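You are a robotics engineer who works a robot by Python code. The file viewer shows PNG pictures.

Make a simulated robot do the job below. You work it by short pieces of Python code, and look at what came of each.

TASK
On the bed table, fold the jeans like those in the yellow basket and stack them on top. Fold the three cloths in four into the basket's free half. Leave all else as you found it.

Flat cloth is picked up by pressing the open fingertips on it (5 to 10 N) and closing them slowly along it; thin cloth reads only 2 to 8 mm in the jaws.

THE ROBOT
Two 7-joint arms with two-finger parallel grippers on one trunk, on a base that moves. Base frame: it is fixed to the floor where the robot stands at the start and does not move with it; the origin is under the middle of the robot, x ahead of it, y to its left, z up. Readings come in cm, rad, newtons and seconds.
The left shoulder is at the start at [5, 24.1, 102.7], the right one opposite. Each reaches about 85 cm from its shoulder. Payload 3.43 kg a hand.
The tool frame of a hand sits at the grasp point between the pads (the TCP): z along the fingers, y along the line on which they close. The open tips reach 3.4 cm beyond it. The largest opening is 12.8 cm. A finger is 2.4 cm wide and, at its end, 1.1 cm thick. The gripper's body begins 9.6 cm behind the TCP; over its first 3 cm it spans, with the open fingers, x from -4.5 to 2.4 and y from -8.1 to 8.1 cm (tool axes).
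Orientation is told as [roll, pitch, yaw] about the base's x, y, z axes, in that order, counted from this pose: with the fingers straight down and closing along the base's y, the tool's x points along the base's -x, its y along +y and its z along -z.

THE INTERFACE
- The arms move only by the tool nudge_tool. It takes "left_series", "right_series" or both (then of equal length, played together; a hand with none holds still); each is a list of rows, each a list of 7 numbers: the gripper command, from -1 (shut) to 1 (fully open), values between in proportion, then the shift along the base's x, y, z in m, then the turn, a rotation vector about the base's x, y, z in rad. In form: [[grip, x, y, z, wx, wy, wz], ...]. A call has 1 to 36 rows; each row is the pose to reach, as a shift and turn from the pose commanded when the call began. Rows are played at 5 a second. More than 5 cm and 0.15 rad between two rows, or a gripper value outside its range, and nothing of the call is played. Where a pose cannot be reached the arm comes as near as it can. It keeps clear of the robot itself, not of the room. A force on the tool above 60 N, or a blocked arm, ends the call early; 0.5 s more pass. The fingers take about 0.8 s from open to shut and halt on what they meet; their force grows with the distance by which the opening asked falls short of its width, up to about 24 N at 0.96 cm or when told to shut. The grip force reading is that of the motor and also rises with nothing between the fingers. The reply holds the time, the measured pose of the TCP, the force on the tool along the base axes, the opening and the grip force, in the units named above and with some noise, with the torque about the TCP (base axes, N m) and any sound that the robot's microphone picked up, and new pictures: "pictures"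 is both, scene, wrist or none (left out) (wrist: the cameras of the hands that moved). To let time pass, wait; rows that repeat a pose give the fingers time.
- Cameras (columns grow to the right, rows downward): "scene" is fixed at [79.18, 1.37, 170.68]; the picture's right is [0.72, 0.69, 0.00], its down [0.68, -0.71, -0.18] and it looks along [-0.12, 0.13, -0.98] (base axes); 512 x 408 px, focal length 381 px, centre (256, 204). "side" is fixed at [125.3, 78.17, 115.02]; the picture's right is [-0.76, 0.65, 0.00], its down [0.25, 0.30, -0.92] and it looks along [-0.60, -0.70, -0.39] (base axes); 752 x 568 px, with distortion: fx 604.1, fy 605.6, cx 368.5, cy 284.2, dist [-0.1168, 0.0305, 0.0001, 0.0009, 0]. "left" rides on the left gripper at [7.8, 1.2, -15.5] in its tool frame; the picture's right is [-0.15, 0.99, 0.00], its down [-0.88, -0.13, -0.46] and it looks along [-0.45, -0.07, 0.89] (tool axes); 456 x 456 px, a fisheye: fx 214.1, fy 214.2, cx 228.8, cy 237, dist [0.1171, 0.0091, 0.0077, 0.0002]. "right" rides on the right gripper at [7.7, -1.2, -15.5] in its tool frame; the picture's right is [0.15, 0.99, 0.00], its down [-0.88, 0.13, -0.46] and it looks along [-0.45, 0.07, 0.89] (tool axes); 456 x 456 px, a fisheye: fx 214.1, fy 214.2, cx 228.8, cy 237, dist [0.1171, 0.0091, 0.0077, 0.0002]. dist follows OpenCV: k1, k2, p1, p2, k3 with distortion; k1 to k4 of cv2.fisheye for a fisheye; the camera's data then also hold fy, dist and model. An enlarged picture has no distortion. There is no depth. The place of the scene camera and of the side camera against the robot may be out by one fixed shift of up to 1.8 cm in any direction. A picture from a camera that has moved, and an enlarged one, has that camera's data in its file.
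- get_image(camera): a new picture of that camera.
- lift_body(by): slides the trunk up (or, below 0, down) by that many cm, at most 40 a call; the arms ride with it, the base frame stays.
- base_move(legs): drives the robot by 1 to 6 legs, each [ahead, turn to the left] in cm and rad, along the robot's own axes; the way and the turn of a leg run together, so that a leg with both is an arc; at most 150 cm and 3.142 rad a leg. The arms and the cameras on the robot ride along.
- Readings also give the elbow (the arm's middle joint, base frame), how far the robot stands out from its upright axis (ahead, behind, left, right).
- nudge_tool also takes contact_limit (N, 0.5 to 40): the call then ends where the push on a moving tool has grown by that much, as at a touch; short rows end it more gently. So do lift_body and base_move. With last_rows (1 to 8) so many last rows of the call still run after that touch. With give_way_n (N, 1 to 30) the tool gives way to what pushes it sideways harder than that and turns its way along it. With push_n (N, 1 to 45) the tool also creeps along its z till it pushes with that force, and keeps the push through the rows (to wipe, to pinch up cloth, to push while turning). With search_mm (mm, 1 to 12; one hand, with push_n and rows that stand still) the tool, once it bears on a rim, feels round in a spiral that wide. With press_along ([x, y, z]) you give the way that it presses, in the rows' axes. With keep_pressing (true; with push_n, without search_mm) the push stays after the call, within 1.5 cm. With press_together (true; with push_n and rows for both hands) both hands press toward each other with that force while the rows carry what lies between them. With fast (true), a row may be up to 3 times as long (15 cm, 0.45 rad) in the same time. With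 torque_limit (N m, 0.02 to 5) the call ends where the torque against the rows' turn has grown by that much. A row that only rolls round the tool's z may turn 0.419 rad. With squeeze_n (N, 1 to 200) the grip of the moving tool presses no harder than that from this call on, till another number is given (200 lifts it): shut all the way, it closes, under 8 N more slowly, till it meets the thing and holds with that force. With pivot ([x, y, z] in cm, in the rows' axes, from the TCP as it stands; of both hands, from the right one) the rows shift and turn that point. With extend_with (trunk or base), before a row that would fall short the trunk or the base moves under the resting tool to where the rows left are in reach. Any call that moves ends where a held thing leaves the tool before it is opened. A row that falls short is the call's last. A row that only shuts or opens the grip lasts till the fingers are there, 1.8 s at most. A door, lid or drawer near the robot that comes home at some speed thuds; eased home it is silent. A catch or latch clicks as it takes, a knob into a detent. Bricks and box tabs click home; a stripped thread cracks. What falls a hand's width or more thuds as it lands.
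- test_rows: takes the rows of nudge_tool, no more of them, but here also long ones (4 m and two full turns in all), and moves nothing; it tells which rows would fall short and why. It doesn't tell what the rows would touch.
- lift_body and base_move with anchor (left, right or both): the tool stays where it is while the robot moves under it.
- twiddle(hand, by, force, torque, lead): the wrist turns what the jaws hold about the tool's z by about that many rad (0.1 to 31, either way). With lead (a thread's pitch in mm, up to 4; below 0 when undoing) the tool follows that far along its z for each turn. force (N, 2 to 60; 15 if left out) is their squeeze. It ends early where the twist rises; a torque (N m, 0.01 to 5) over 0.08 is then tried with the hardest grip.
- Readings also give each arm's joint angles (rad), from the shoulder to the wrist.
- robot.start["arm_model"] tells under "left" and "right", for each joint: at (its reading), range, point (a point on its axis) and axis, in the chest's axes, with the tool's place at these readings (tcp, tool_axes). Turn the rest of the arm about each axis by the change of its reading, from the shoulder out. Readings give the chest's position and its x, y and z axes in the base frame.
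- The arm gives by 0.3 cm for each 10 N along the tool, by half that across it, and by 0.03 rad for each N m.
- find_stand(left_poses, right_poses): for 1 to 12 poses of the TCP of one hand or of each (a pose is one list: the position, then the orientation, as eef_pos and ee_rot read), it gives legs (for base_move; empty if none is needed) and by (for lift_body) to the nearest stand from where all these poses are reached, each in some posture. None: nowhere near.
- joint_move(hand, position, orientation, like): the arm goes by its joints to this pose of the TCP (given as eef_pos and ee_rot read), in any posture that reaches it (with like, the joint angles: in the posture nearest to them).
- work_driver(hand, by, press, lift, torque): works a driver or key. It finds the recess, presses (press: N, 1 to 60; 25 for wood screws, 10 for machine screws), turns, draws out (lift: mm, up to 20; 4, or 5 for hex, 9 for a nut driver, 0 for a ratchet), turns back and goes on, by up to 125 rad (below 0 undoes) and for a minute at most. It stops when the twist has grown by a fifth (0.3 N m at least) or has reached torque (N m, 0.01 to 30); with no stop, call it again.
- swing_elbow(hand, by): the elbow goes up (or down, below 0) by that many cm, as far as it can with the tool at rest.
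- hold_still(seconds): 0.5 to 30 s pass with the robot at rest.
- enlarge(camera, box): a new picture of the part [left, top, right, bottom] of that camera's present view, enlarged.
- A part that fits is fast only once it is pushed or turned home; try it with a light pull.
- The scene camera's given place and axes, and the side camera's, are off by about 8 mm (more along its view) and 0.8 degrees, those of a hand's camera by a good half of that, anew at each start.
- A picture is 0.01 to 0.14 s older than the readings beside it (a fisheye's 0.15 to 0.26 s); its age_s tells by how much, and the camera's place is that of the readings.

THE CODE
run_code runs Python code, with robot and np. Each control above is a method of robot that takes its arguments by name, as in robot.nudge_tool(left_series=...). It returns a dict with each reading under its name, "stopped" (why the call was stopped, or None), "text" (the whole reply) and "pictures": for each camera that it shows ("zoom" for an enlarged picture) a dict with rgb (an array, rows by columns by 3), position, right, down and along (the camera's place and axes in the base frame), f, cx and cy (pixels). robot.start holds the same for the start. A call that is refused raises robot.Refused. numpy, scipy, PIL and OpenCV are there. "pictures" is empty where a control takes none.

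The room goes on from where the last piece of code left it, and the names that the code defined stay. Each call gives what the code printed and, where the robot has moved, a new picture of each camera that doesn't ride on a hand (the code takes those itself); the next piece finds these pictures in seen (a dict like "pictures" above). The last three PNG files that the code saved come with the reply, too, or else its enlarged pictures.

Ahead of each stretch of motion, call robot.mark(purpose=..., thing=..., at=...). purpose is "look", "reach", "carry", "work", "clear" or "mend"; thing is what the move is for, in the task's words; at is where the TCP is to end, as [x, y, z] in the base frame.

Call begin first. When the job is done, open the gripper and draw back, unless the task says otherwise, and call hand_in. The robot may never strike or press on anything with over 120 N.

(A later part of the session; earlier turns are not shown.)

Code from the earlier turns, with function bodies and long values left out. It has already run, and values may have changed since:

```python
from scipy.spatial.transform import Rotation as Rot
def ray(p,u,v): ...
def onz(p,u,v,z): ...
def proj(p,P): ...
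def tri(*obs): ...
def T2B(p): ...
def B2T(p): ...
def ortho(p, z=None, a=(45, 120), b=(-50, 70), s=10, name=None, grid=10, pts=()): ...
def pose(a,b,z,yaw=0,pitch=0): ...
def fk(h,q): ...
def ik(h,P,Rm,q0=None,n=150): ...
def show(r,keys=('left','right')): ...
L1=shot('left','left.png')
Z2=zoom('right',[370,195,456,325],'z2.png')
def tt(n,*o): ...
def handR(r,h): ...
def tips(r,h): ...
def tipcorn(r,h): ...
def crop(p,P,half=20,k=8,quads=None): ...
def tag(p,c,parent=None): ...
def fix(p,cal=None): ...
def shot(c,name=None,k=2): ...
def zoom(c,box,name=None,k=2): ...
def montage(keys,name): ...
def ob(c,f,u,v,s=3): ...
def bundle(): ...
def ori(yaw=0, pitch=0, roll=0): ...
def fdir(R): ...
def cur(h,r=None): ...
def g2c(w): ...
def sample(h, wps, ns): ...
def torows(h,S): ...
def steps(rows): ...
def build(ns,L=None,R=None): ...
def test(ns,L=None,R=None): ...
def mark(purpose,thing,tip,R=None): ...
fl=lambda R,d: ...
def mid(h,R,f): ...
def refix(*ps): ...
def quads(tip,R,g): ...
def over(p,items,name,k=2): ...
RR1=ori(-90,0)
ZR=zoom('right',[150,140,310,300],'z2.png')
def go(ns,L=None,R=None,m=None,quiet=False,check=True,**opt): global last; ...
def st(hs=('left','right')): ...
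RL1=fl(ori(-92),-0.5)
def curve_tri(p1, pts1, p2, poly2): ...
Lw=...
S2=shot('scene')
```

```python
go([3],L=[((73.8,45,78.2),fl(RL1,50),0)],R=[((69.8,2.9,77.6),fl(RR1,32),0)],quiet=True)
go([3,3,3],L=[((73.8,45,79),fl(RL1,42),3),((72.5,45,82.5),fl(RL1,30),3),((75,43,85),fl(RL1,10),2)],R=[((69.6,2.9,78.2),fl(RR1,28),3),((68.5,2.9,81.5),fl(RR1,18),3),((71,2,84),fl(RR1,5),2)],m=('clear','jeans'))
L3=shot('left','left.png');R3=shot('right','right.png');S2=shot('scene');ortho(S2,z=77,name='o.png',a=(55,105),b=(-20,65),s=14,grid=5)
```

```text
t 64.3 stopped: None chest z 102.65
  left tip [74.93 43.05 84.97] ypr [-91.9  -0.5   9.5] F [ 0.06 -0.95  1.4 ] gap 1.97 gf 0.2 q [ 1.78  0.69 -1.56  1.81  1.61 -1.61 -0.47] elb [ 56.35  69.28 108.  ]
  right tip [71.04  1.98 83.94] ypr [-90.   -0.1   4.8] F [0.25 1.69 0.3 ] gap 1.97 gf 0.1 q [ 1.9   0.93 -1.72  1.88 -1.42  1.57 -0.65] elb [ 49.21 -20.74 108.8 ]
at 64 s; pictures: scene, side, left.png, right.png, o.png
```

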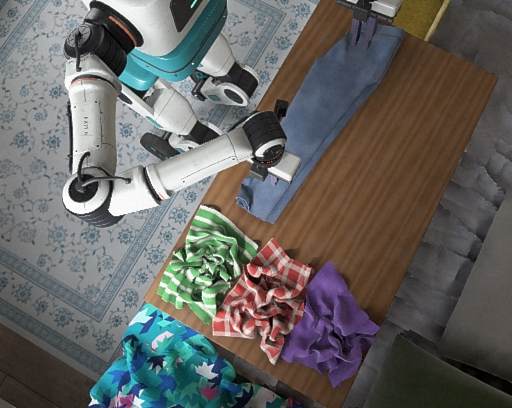

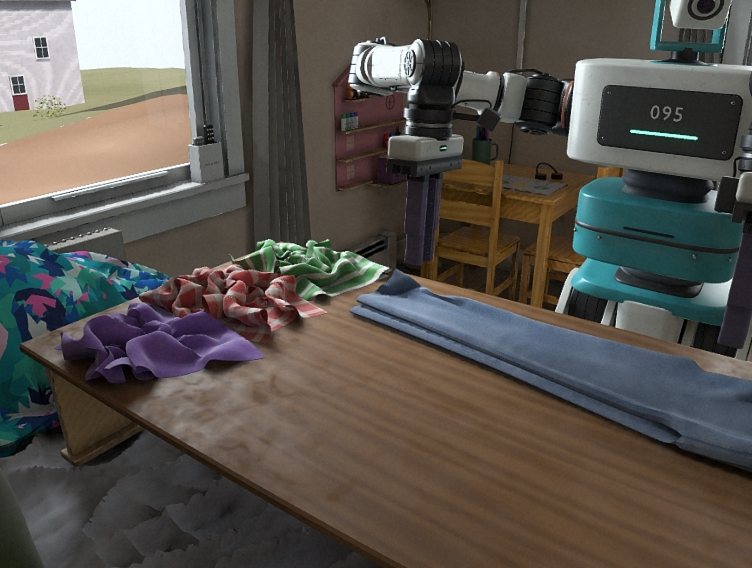

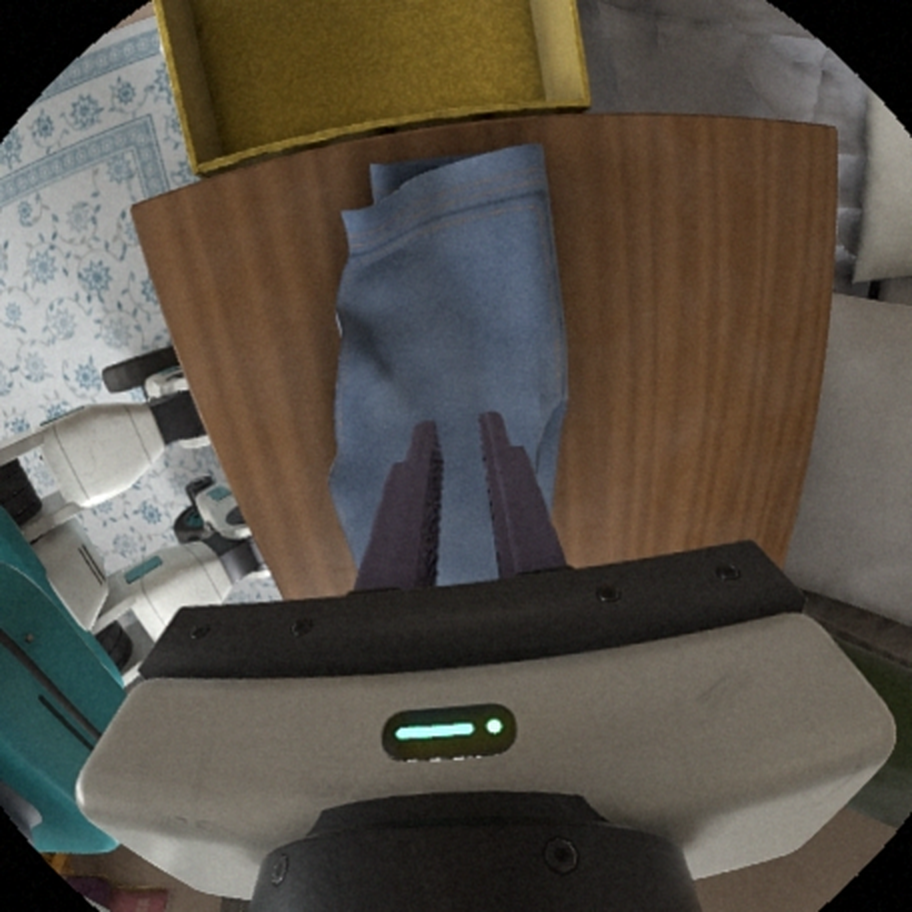

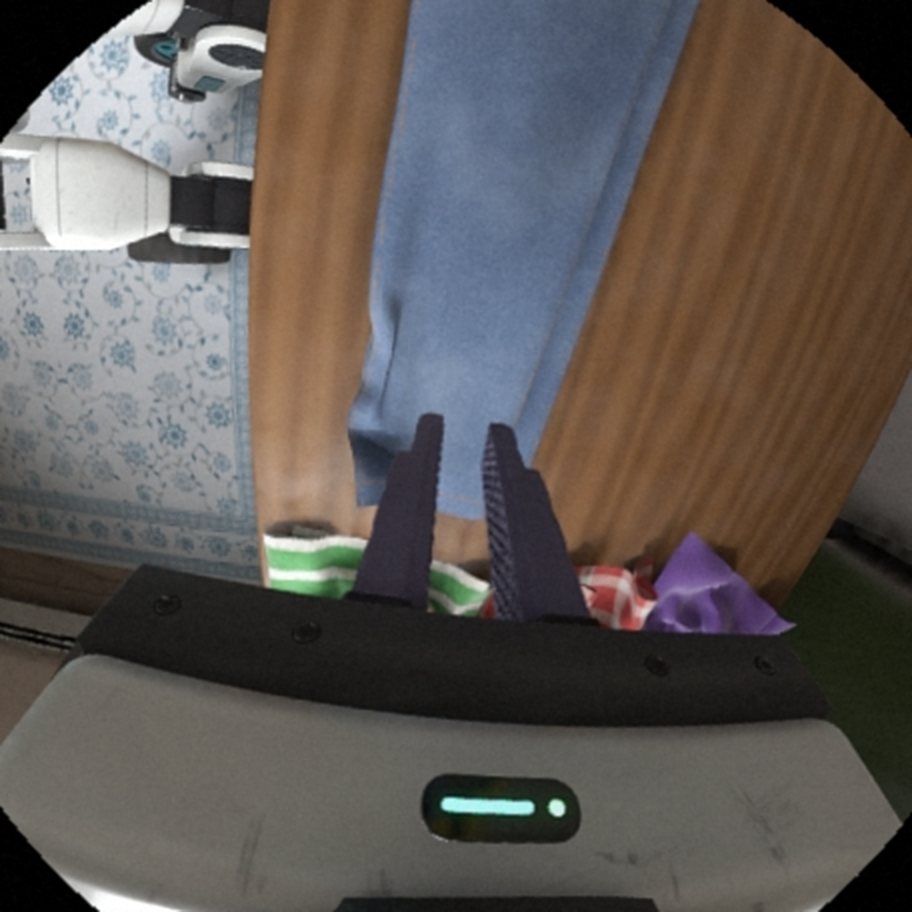

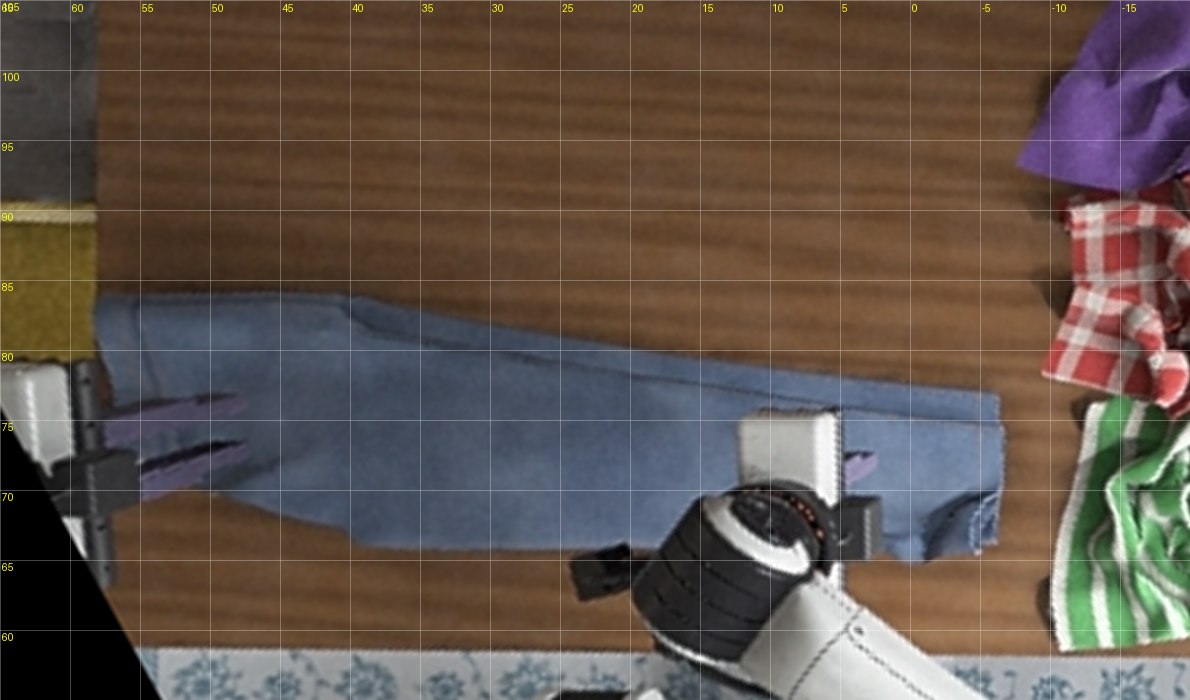

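```python
def rx(R,d): return Rot.from_euler('x',d,degrees=True)*R
RH=rx(ori(-180),9)
go([9,3],L=[((77,60,86),ori(-10),4.5),((77.5,62,86),ori(0),4.5)],R=[((71.3,-4.5,82),mid('right',RH,.9),4.1),((71.3,-5.2,79),RH,4.1)],m=('reach','jeans','right'))
R3=shot('right');L3=shot('left','left.png');ZR=zoom('right',[150,130,310,290])
over(ZR,[((71.3,-5.2,76),RH,4.1)],'z1.png');zoom('side',[330,240,450,340],'z2.png',1.3);
```

```text
Traceback (most recent call last):
  File "code37", line 3, in <module>
    go([9,3],L=[((77,60,86),ori(-10),4.5),((77.5,62,86),ori(0),4.5)],R=[((71.3,-4.5,82),mid('right',RH,.9),4.1),((71.3,-5.2,79),RH,4.1)],m=('reach','jeans','right'))
    ~~^^^^^^^^^^^^^^^^^^^^^^^^^^^^^^^^^^^^^^^^^^^^^^^^^^^^^^^^^^^^^^^^^^^^^^^^^^^^^^^^^^^^^^^^^^^^^^^^^^^^^^^^^^^^^^^^^^^^^^^^^^^^^^^^^^^^^^^^^^^^^^^^^^^^^^^^^^^^^^^
  File "code27", line 9, in go
    r=robot.nudge_tool(**kw,**opt);last=r
Refused: row 1 steps farther than a row can; nothing moved
at 64 s; pictures: scene, side
```

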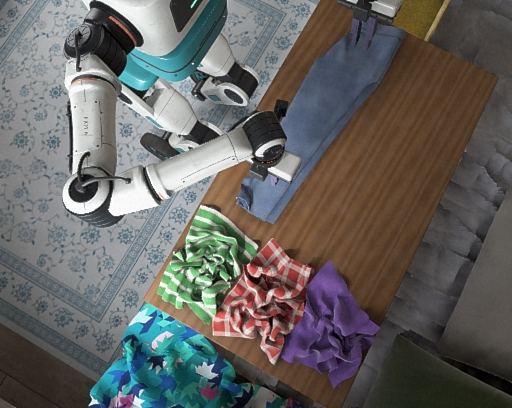

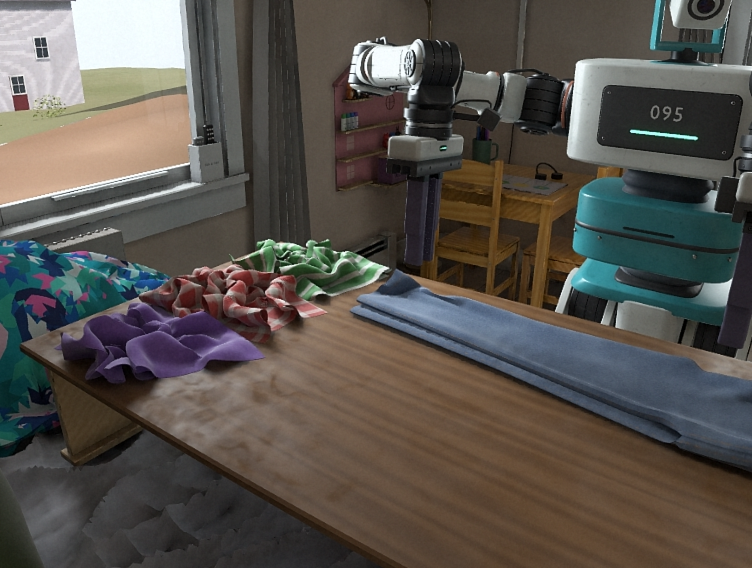

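```python
def build(ns,L=None,R=None,lim=(4.8,0.145)):
    ns=list(ns)
    for it in range(60):
        kw={};SS={};bad=set();t=np.r_[0,np.cumsum(ns)]
        for h,w in (('left',L),('right',R)):
            if not w: continue
            SS[h]=sample(h,w,ns);rows=torows(h,SS[h]);kw[h+'_series']=rows
            a=np.vstack([np.zeros(7),rows]);d=np.linalg.norm(np.diff(a[:,1:4],axis=0),axis=1)*100
            Rr=Rot.from_rotvec(a[:,4:]);an=(Rr[1:]*Rr[:-1].inv()).magnitude()
            for i in np.where((d>lim[0])|(an>lim[1]))[0]: bad.add(int(np.searchsorted(t,i,side='right')-1))
        if not bad: break
        for i in bad: ns[i]+=1
    return kw,SS
go([9,3],L=[((77,60,86),ori(-10),4.5),((77.5,62,86),ori(0),4.5)],R=[((71.3,-4.5,82),mid('right',RH,.9),4.1),((71.3,-5.2,79),RH,4.1)],m=('reach','jeans','right'))
R3=shot('right');L3=shot('left','left.png');ZR=zoom('right',[150,130,310,290])
over(ZR,[((71.3,-5.2,76),RH,4.1)],'z1.png');zoom('side',[330,240,450,340],'z2.png',1.3);
```

```text
t 67.5 stopped: None chest z 102.67
  left tip [77.49 61.99 86.02] ypr [ 0.1 -0.1 -0.1] F [-0.59 -0.26 -0.5 ] gap 4.58 gf 0.1 q [ 1.81  0.95 -1.6   1.45  1.7  -1.75  0.53] elb [ 51.09  75.14 107.3 ]
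  right tip [71.25 -5.21 78.99] ypr [-179.8   -0.    -8.9] F [-0.31  1.53 -1.6 ] gap 4.18 gf 0.0 q [ 1.81  1.11 -1.79  1.72 -1.33  1.47  0.56] elb [ 45.03 -23.96 106.  ]
at 68 s; pictures: scene, side, left.png, z1.png, z2.png
```

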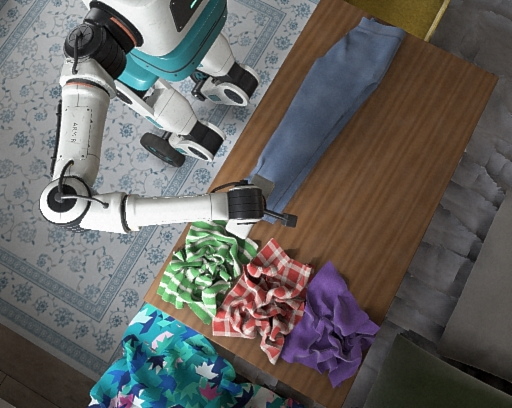

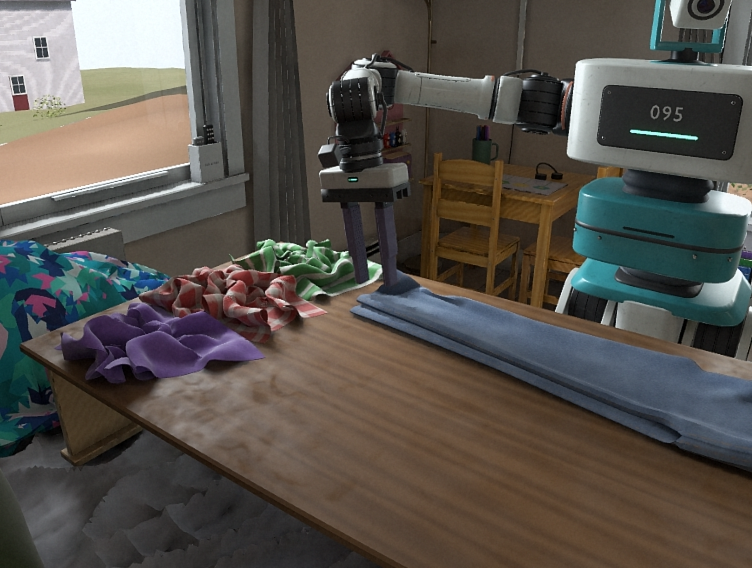

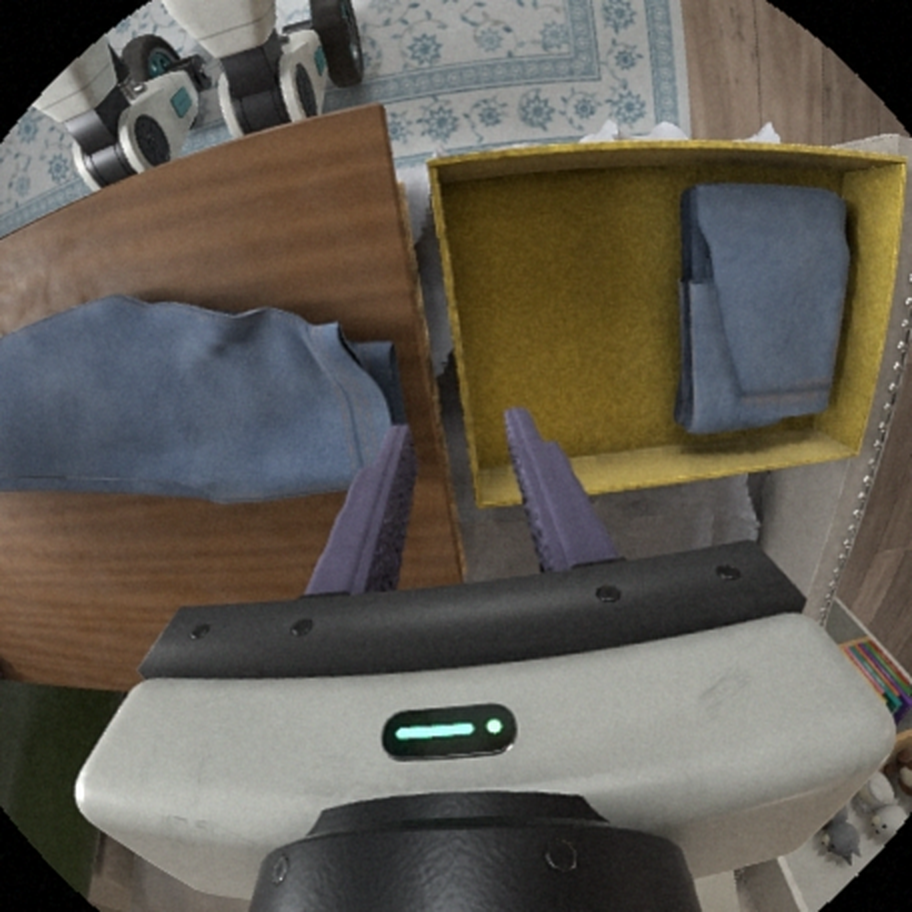

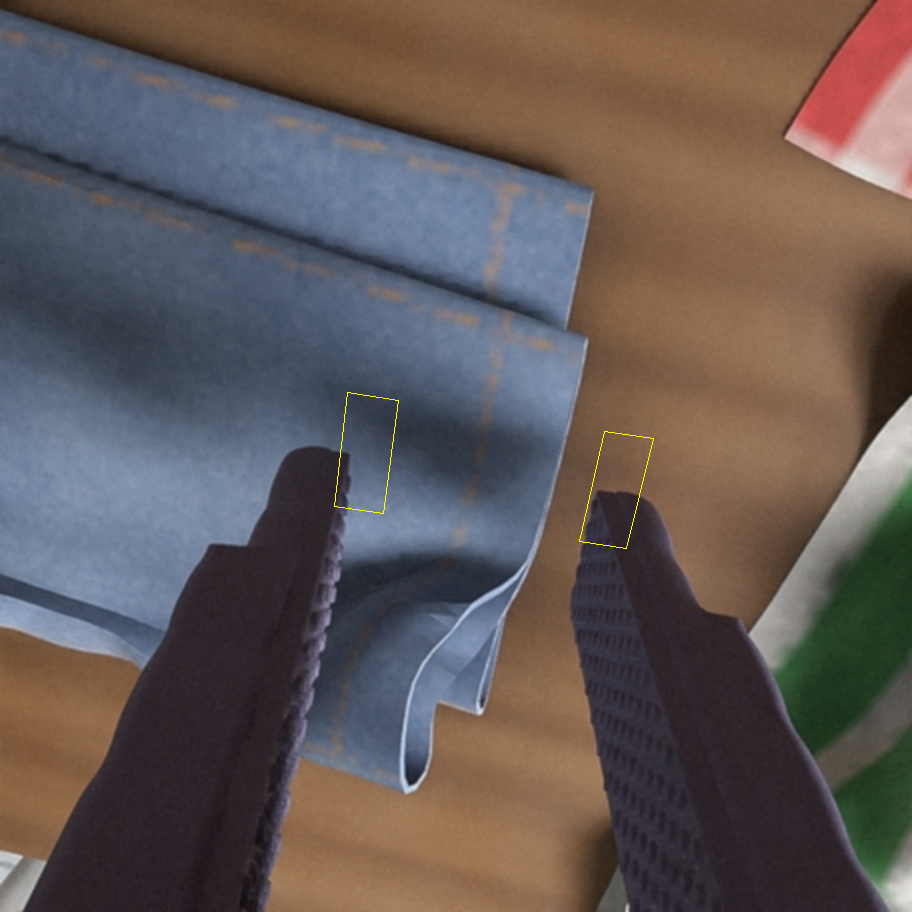

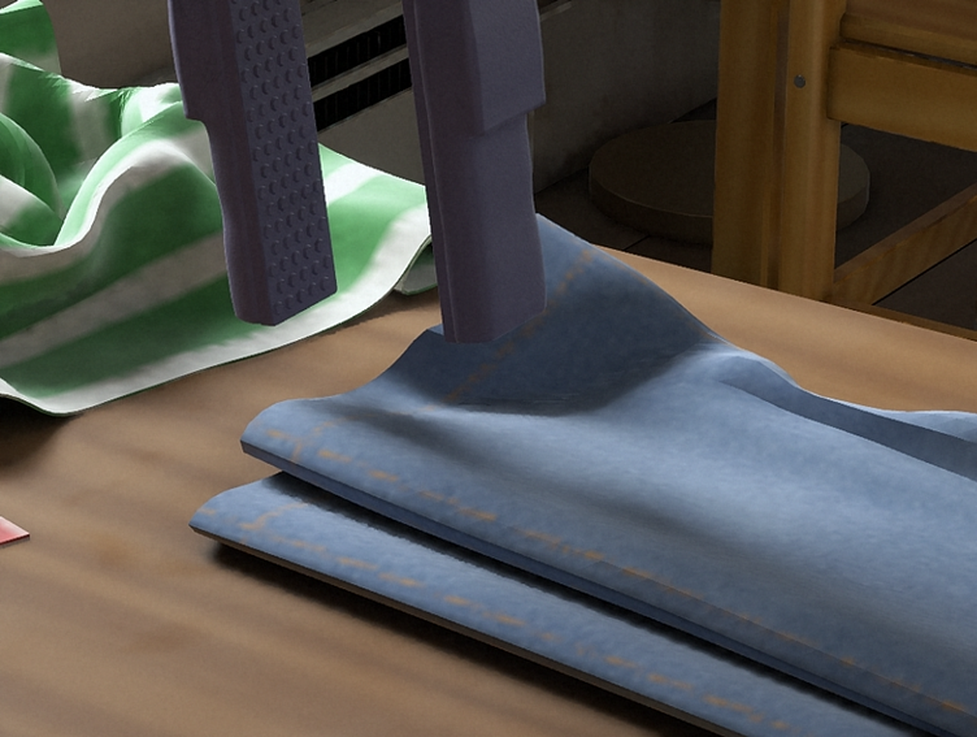

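```python
L4=L3;Z4=zoom('left',[320,80,440,230],'z1.png')
ortho(Z4,z=67.3,a=(58,95),b=(76,108),s=26,name='o.png',grid=2)
for n,a,b in [('rimNN',(431,160),(499,267)),('rimFN',(478,505),(503,562)),('rimFL',(861,456),(838,537)),('rimNL',(905,160),(906,294)),('hem',(683,282),(700,382))]:
    tt(n,(L4,a[0]/2,a[1]/2),(L1,b[0]/2,b[1]/2))
tt('hem',(L4,683/2,282/2),(Z2,640/2,393/2))
ortho(L4,z=70,a=(55,100),b=(50,110),s=16,name='o2.png',grid=5)
```

```text
rimNN [61.31 62.15 69.17] [0.21, 0.21]
rimFN [90.92 61.83 70.17] [0.07, 0.07]
rimFL [ 91.47 104.87  70.67] [0.25, 0.25]
rimNL [ 61.99 105.4   69.53] [0.06, 0.06]
hem [73.06 83.97 64.95] [0.1, 0.1]
hem [72.77 82.92 67.19] [0.07, 0.07]
at 68 s; pictures: z1.png, o.png, o2.png
```

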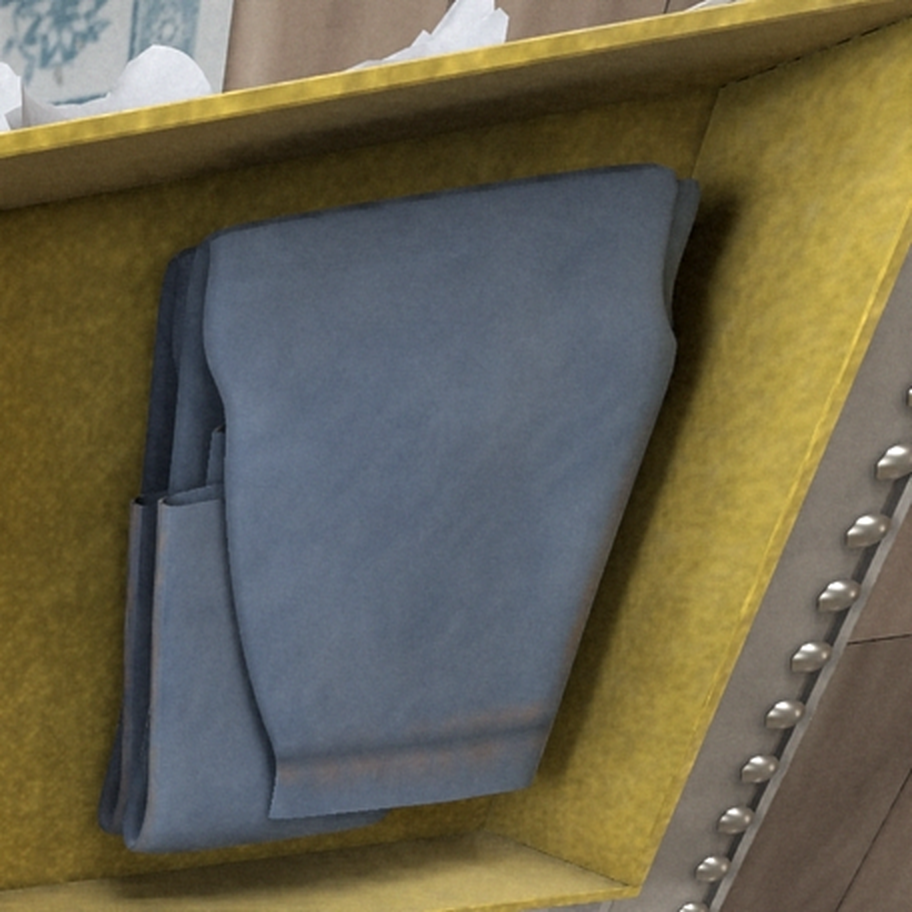

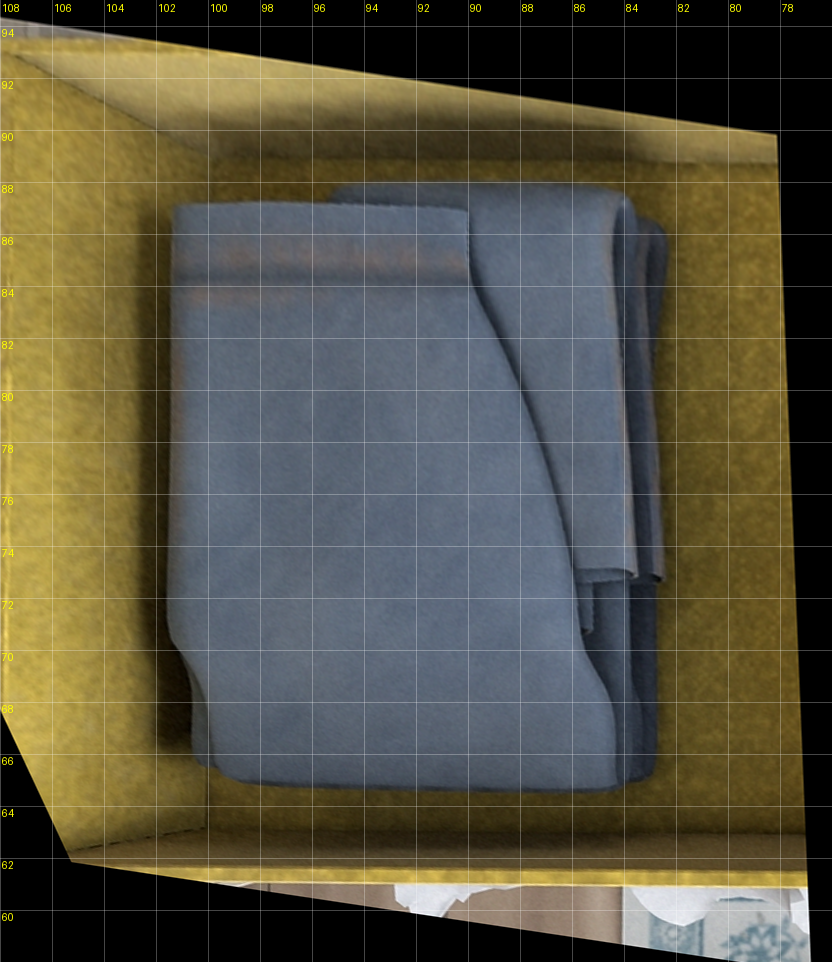

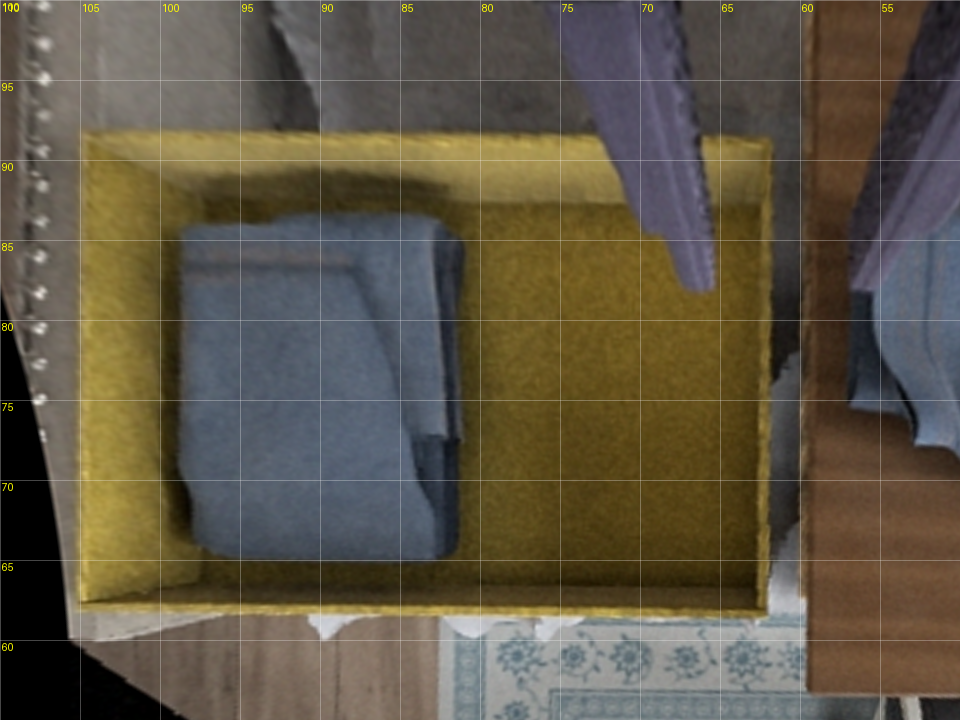

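```python
go([3],R=[((71.4,-5.1,76.6),RH,4.1)],m=('reach','jeans'),quiet=True)
pr,_=cur('right')
go([4,7,1],R=[(None,None,None),(pr+[0,1.4,0],None,0),(None,None,0)],push_n=7,press_along=[0,0,-1])
ZR=zoom('right',[150,130,310,290],'z1.png');zoom('side',[330,240,450,340],'z2.png',1.3);
```

```text
t 71.7 stopped: None chest z 102.66
  right tip [71.52 -3.74 76.41] ypr [179.7  -0.3  -9.2] F [ 1.16 -0.31  8.2 ] gap 0.52 gf 16.4 q [ 1.75  1.09 -1.8   1.74 -1.37  1.4   0.6 ] elb [ 45.84 -23.67 105.1 ]
at 72 s; pictures: scene, side, z1.png, z2.png
```

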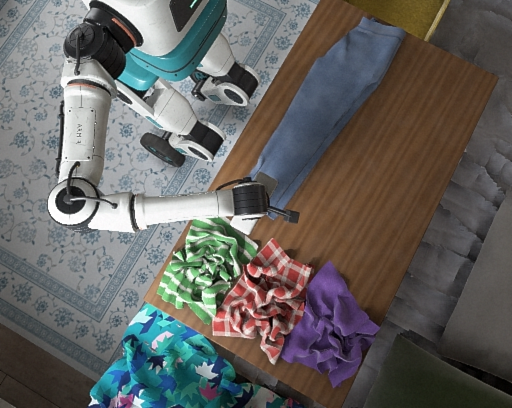

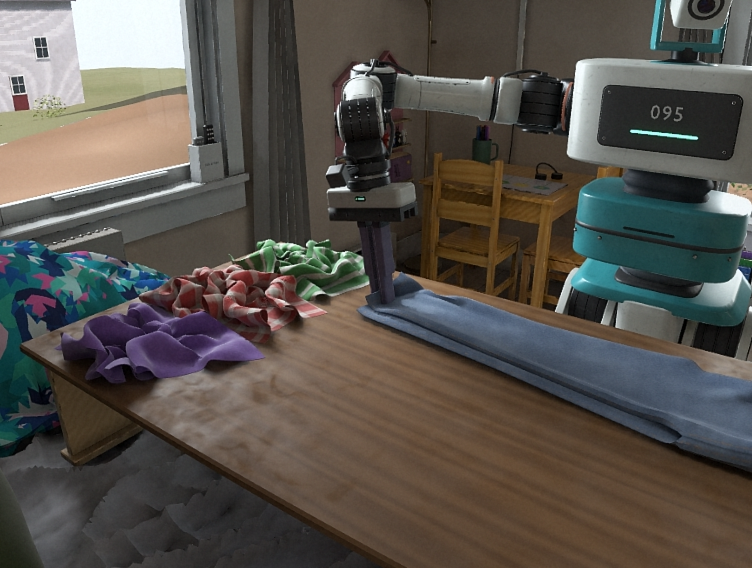

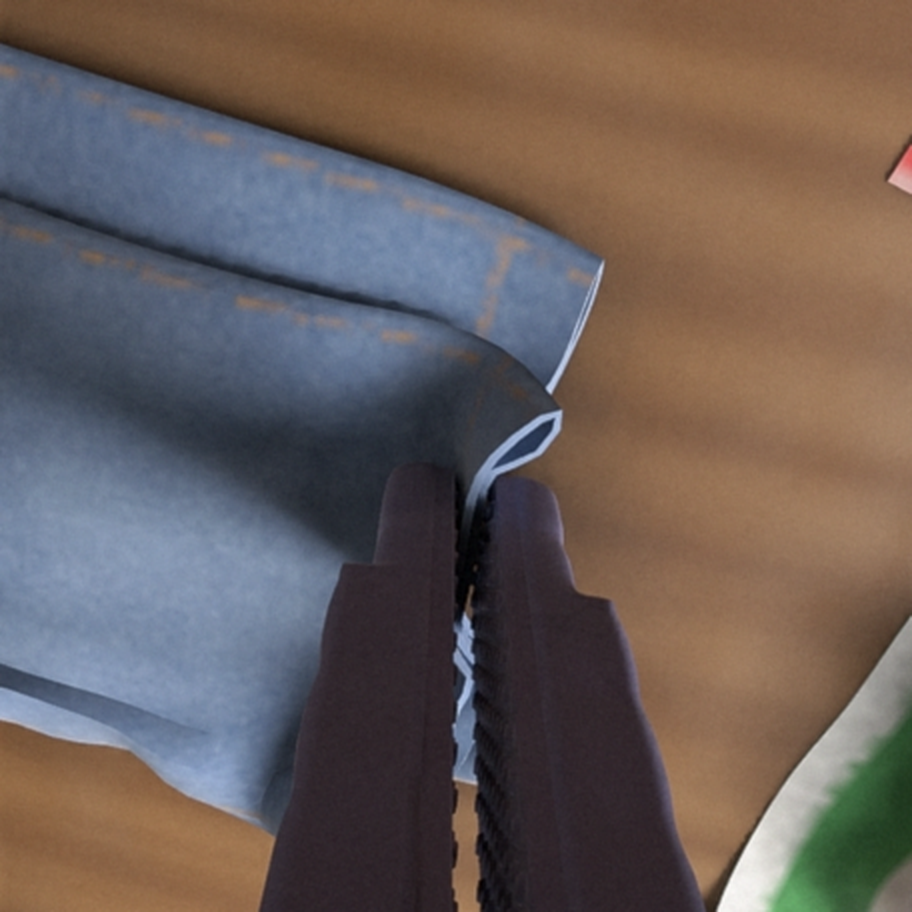

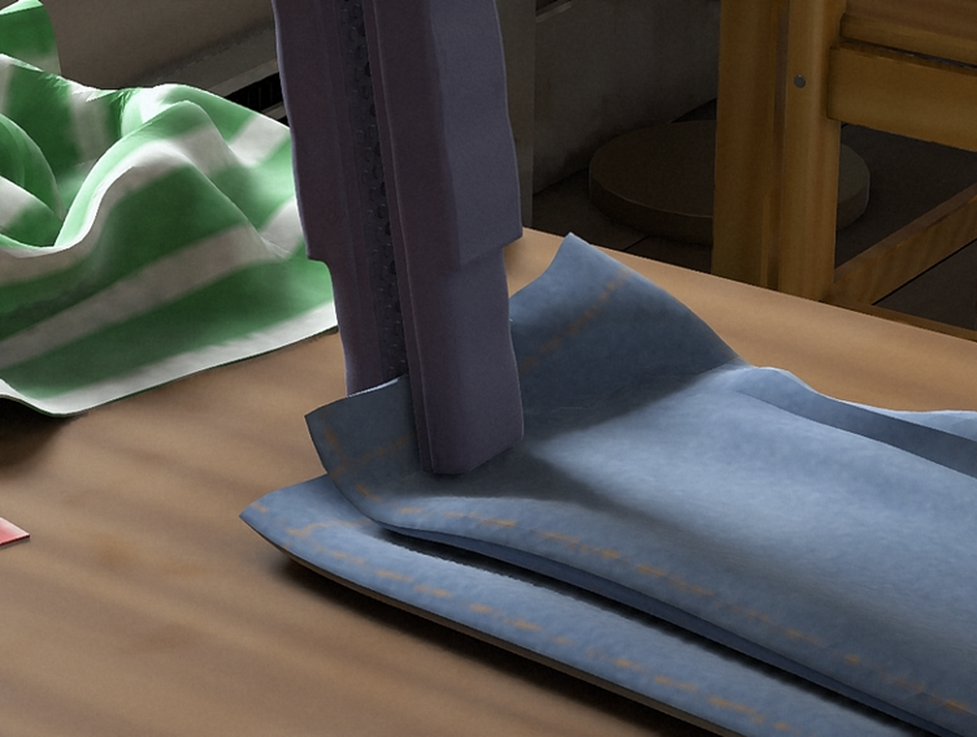

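```python
go([2,3],R=[((71.5,-3.5,78.3),None,0),((71.5,-1.0,83),rx(ori(-180),-8),0)],m=('work','jeans'))
ZR=zoom('right',[150,130,310,290],'z1.png');zoom('side',[330,210,470,340],'z2.png',1.3);
```

```text
t 73.2 stopped: None chest z 102.66
  right tip [71.35 -0.97 82.6 ] ypr [180.    0.5   8.4] F [-1.59 -0.92  0.5 ] gap 0.49 gf 15.7 q [ 1.9   0.84 -1.79  1.78 -1.44  1.67  0.88] elb [ 51.13 -18.98 109.4 ]
at 73 s; pictures: scene, side, z1.png, z2.png
```

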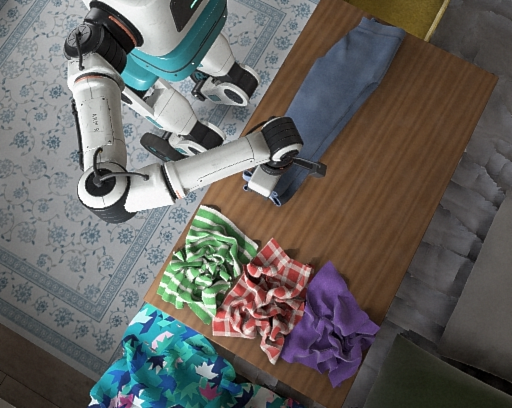

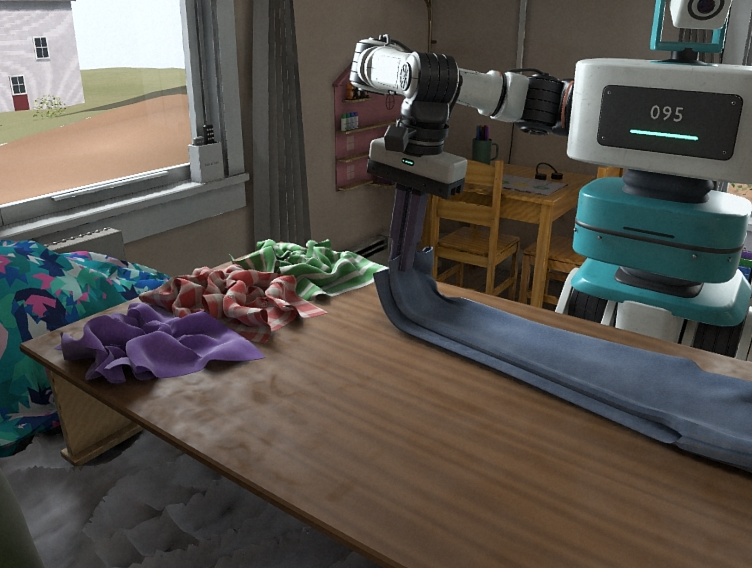

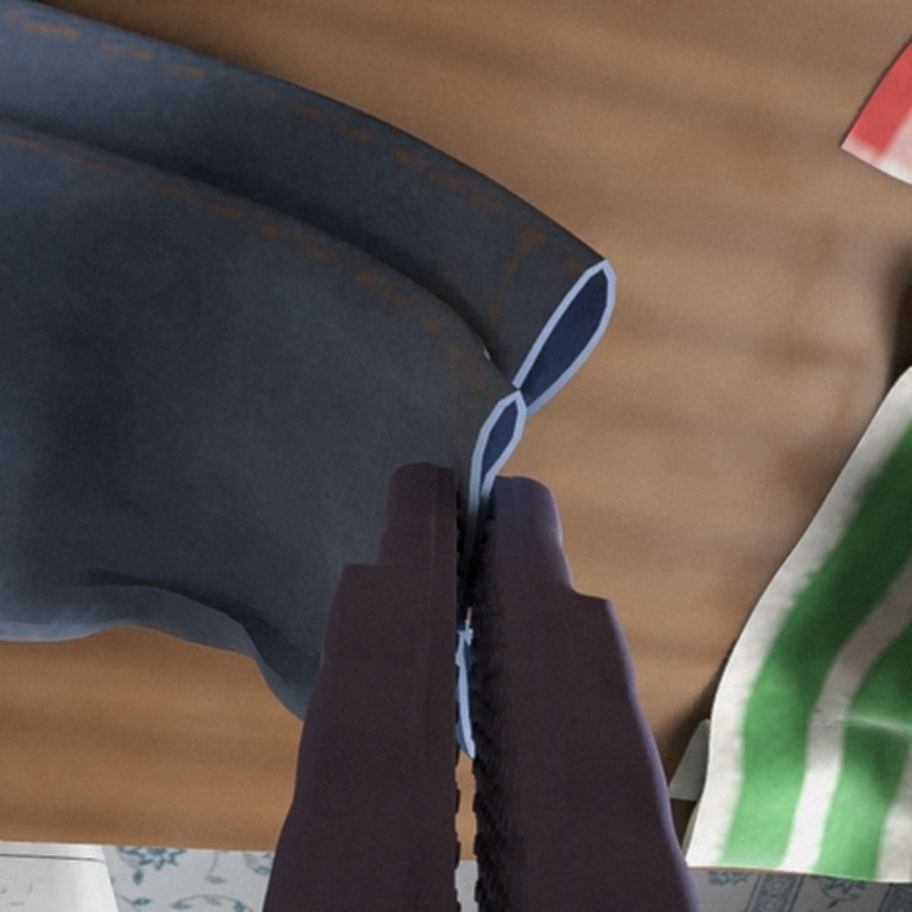

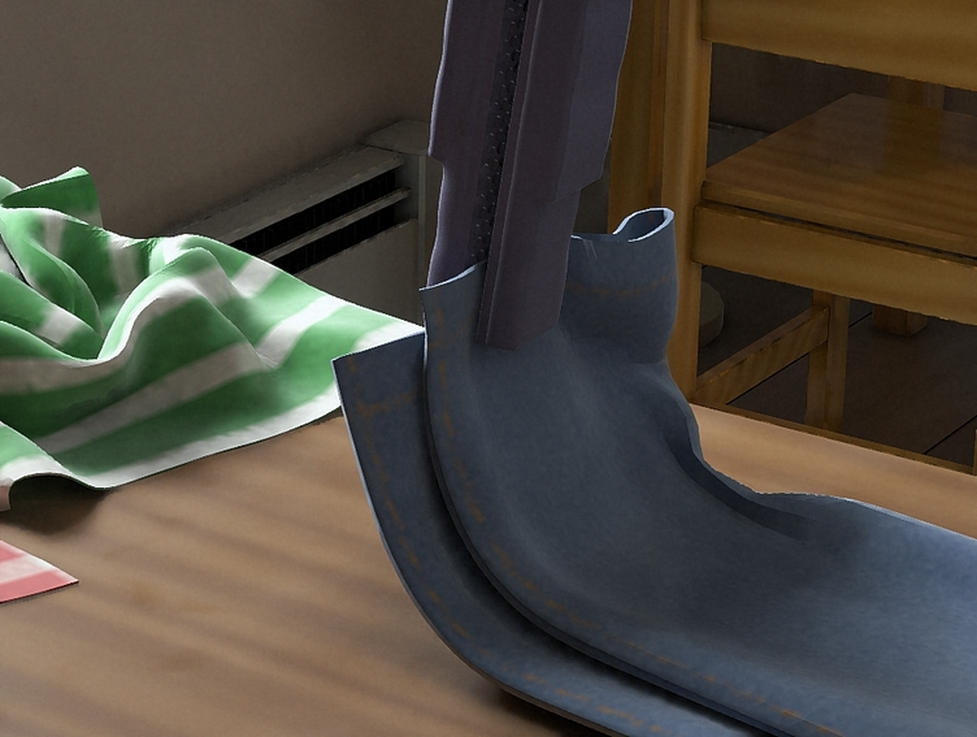

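```python
O=ori(-180)
go([3,3,3,3],R=[((71.5,5,86),rx(O,-22),0),((71.7,12,86),rx(O,-34),0),((71.9,18,83),rx(O,-42),0),((72,22.6,78.8),rx(O,-45),0)],m=('work','jeans'))
R3=shot('right','right.png');S2=shot('scene');ortho(S2,z=77,name='o.png',a=(55,105),b=(-20,65),s=14,grid=5);zoom('side',[420,230,640,420],'z2.png',1.3);
```

```text
Traceback (most recent call last):
  File "code42", line 2, in <module>
    go([3,3,3,3],R=[((71.5,5,86),rx(O,-22),0),((71.7,12,86),rx(O,-34),0),((71.9,18,83),rx(O,-42),0),((72,22.6,78.8),rx(O,-45),0)],m=('work','jeans'))
    ~~^^^^^^^^^^^^^^^^^^^^^^^^^^^^^^^^^^^^^^^^^^^^^^^^^^^^^^^^^^^^^^^^^^^^^^^^^^^^^^^^^^^^^^^^^^^^^^^^^^^^^^^^^^^^^^^^^^^^^^^^^^^^^^^^^^^^^^^^^^^^^^^
  File "code27", line 6, in go
    if 'every row is in reach' not in t: raise RuntimeError(t)
                                         ^^^^^^^^^^^^^^^^^^^^^
RuntimeError: right hand would fall short: row 12 (row 12: the arm would meet the robot's body; short by 2.1 cm and 0.017 rad; no clear posture reaches the last pose from here; it does with the base 10.0 cm ahead and 0.0 to the left; it does with the tool turned by [0.244, 0.07, 0.0] rad about the base axes; with extend_with the robot looks for a place from which the rows are in reach)
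at 73 s; pictures: scene, side
```

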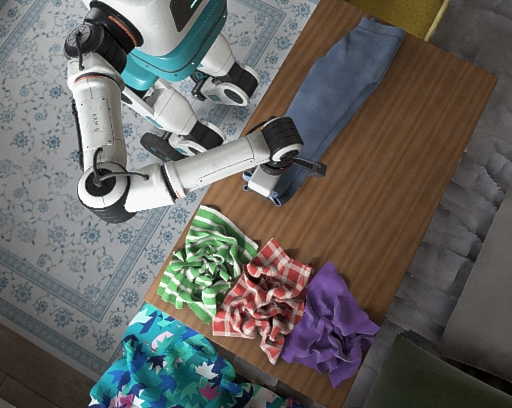

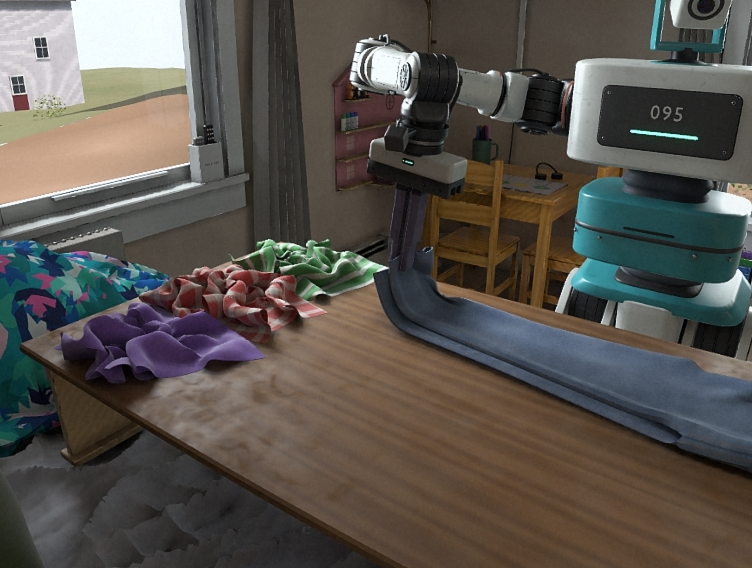

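```python
go([3,3,3,3],R=[((71.5,5,86),rx(O,-20),0),((71.7,12,86),rx(O,-29),0),((71.9,18,83),rx(O,-33),0),((72,22.6,78.8),rx(O,-33),0)],m=('work','jeans'))
R3=shot('right','right.png');S2=shot('scene');ortho(S2,z=77,name='o.png',a=(55,105),b=(-20,65),s=14,grid=5);zoom('side',[420,230,640,420],'z2.png',1.3);
```

```text
t 76.0 stopped: None chest z 102.65
  right tip [71.97 22.6  78.75] ypr [-179.9   -0.3   32.8] F [-2.47 -2.65  2.  ] gap 0.49 gf 15.8 q [ 1.87 -0.23 -2.04  1.14 -1.27  1.77  1.2 ] elb [ 59.45  11.3  110.4 ]
at 76 s; pictures: scene, side, right.png, o.png, z2.png
```

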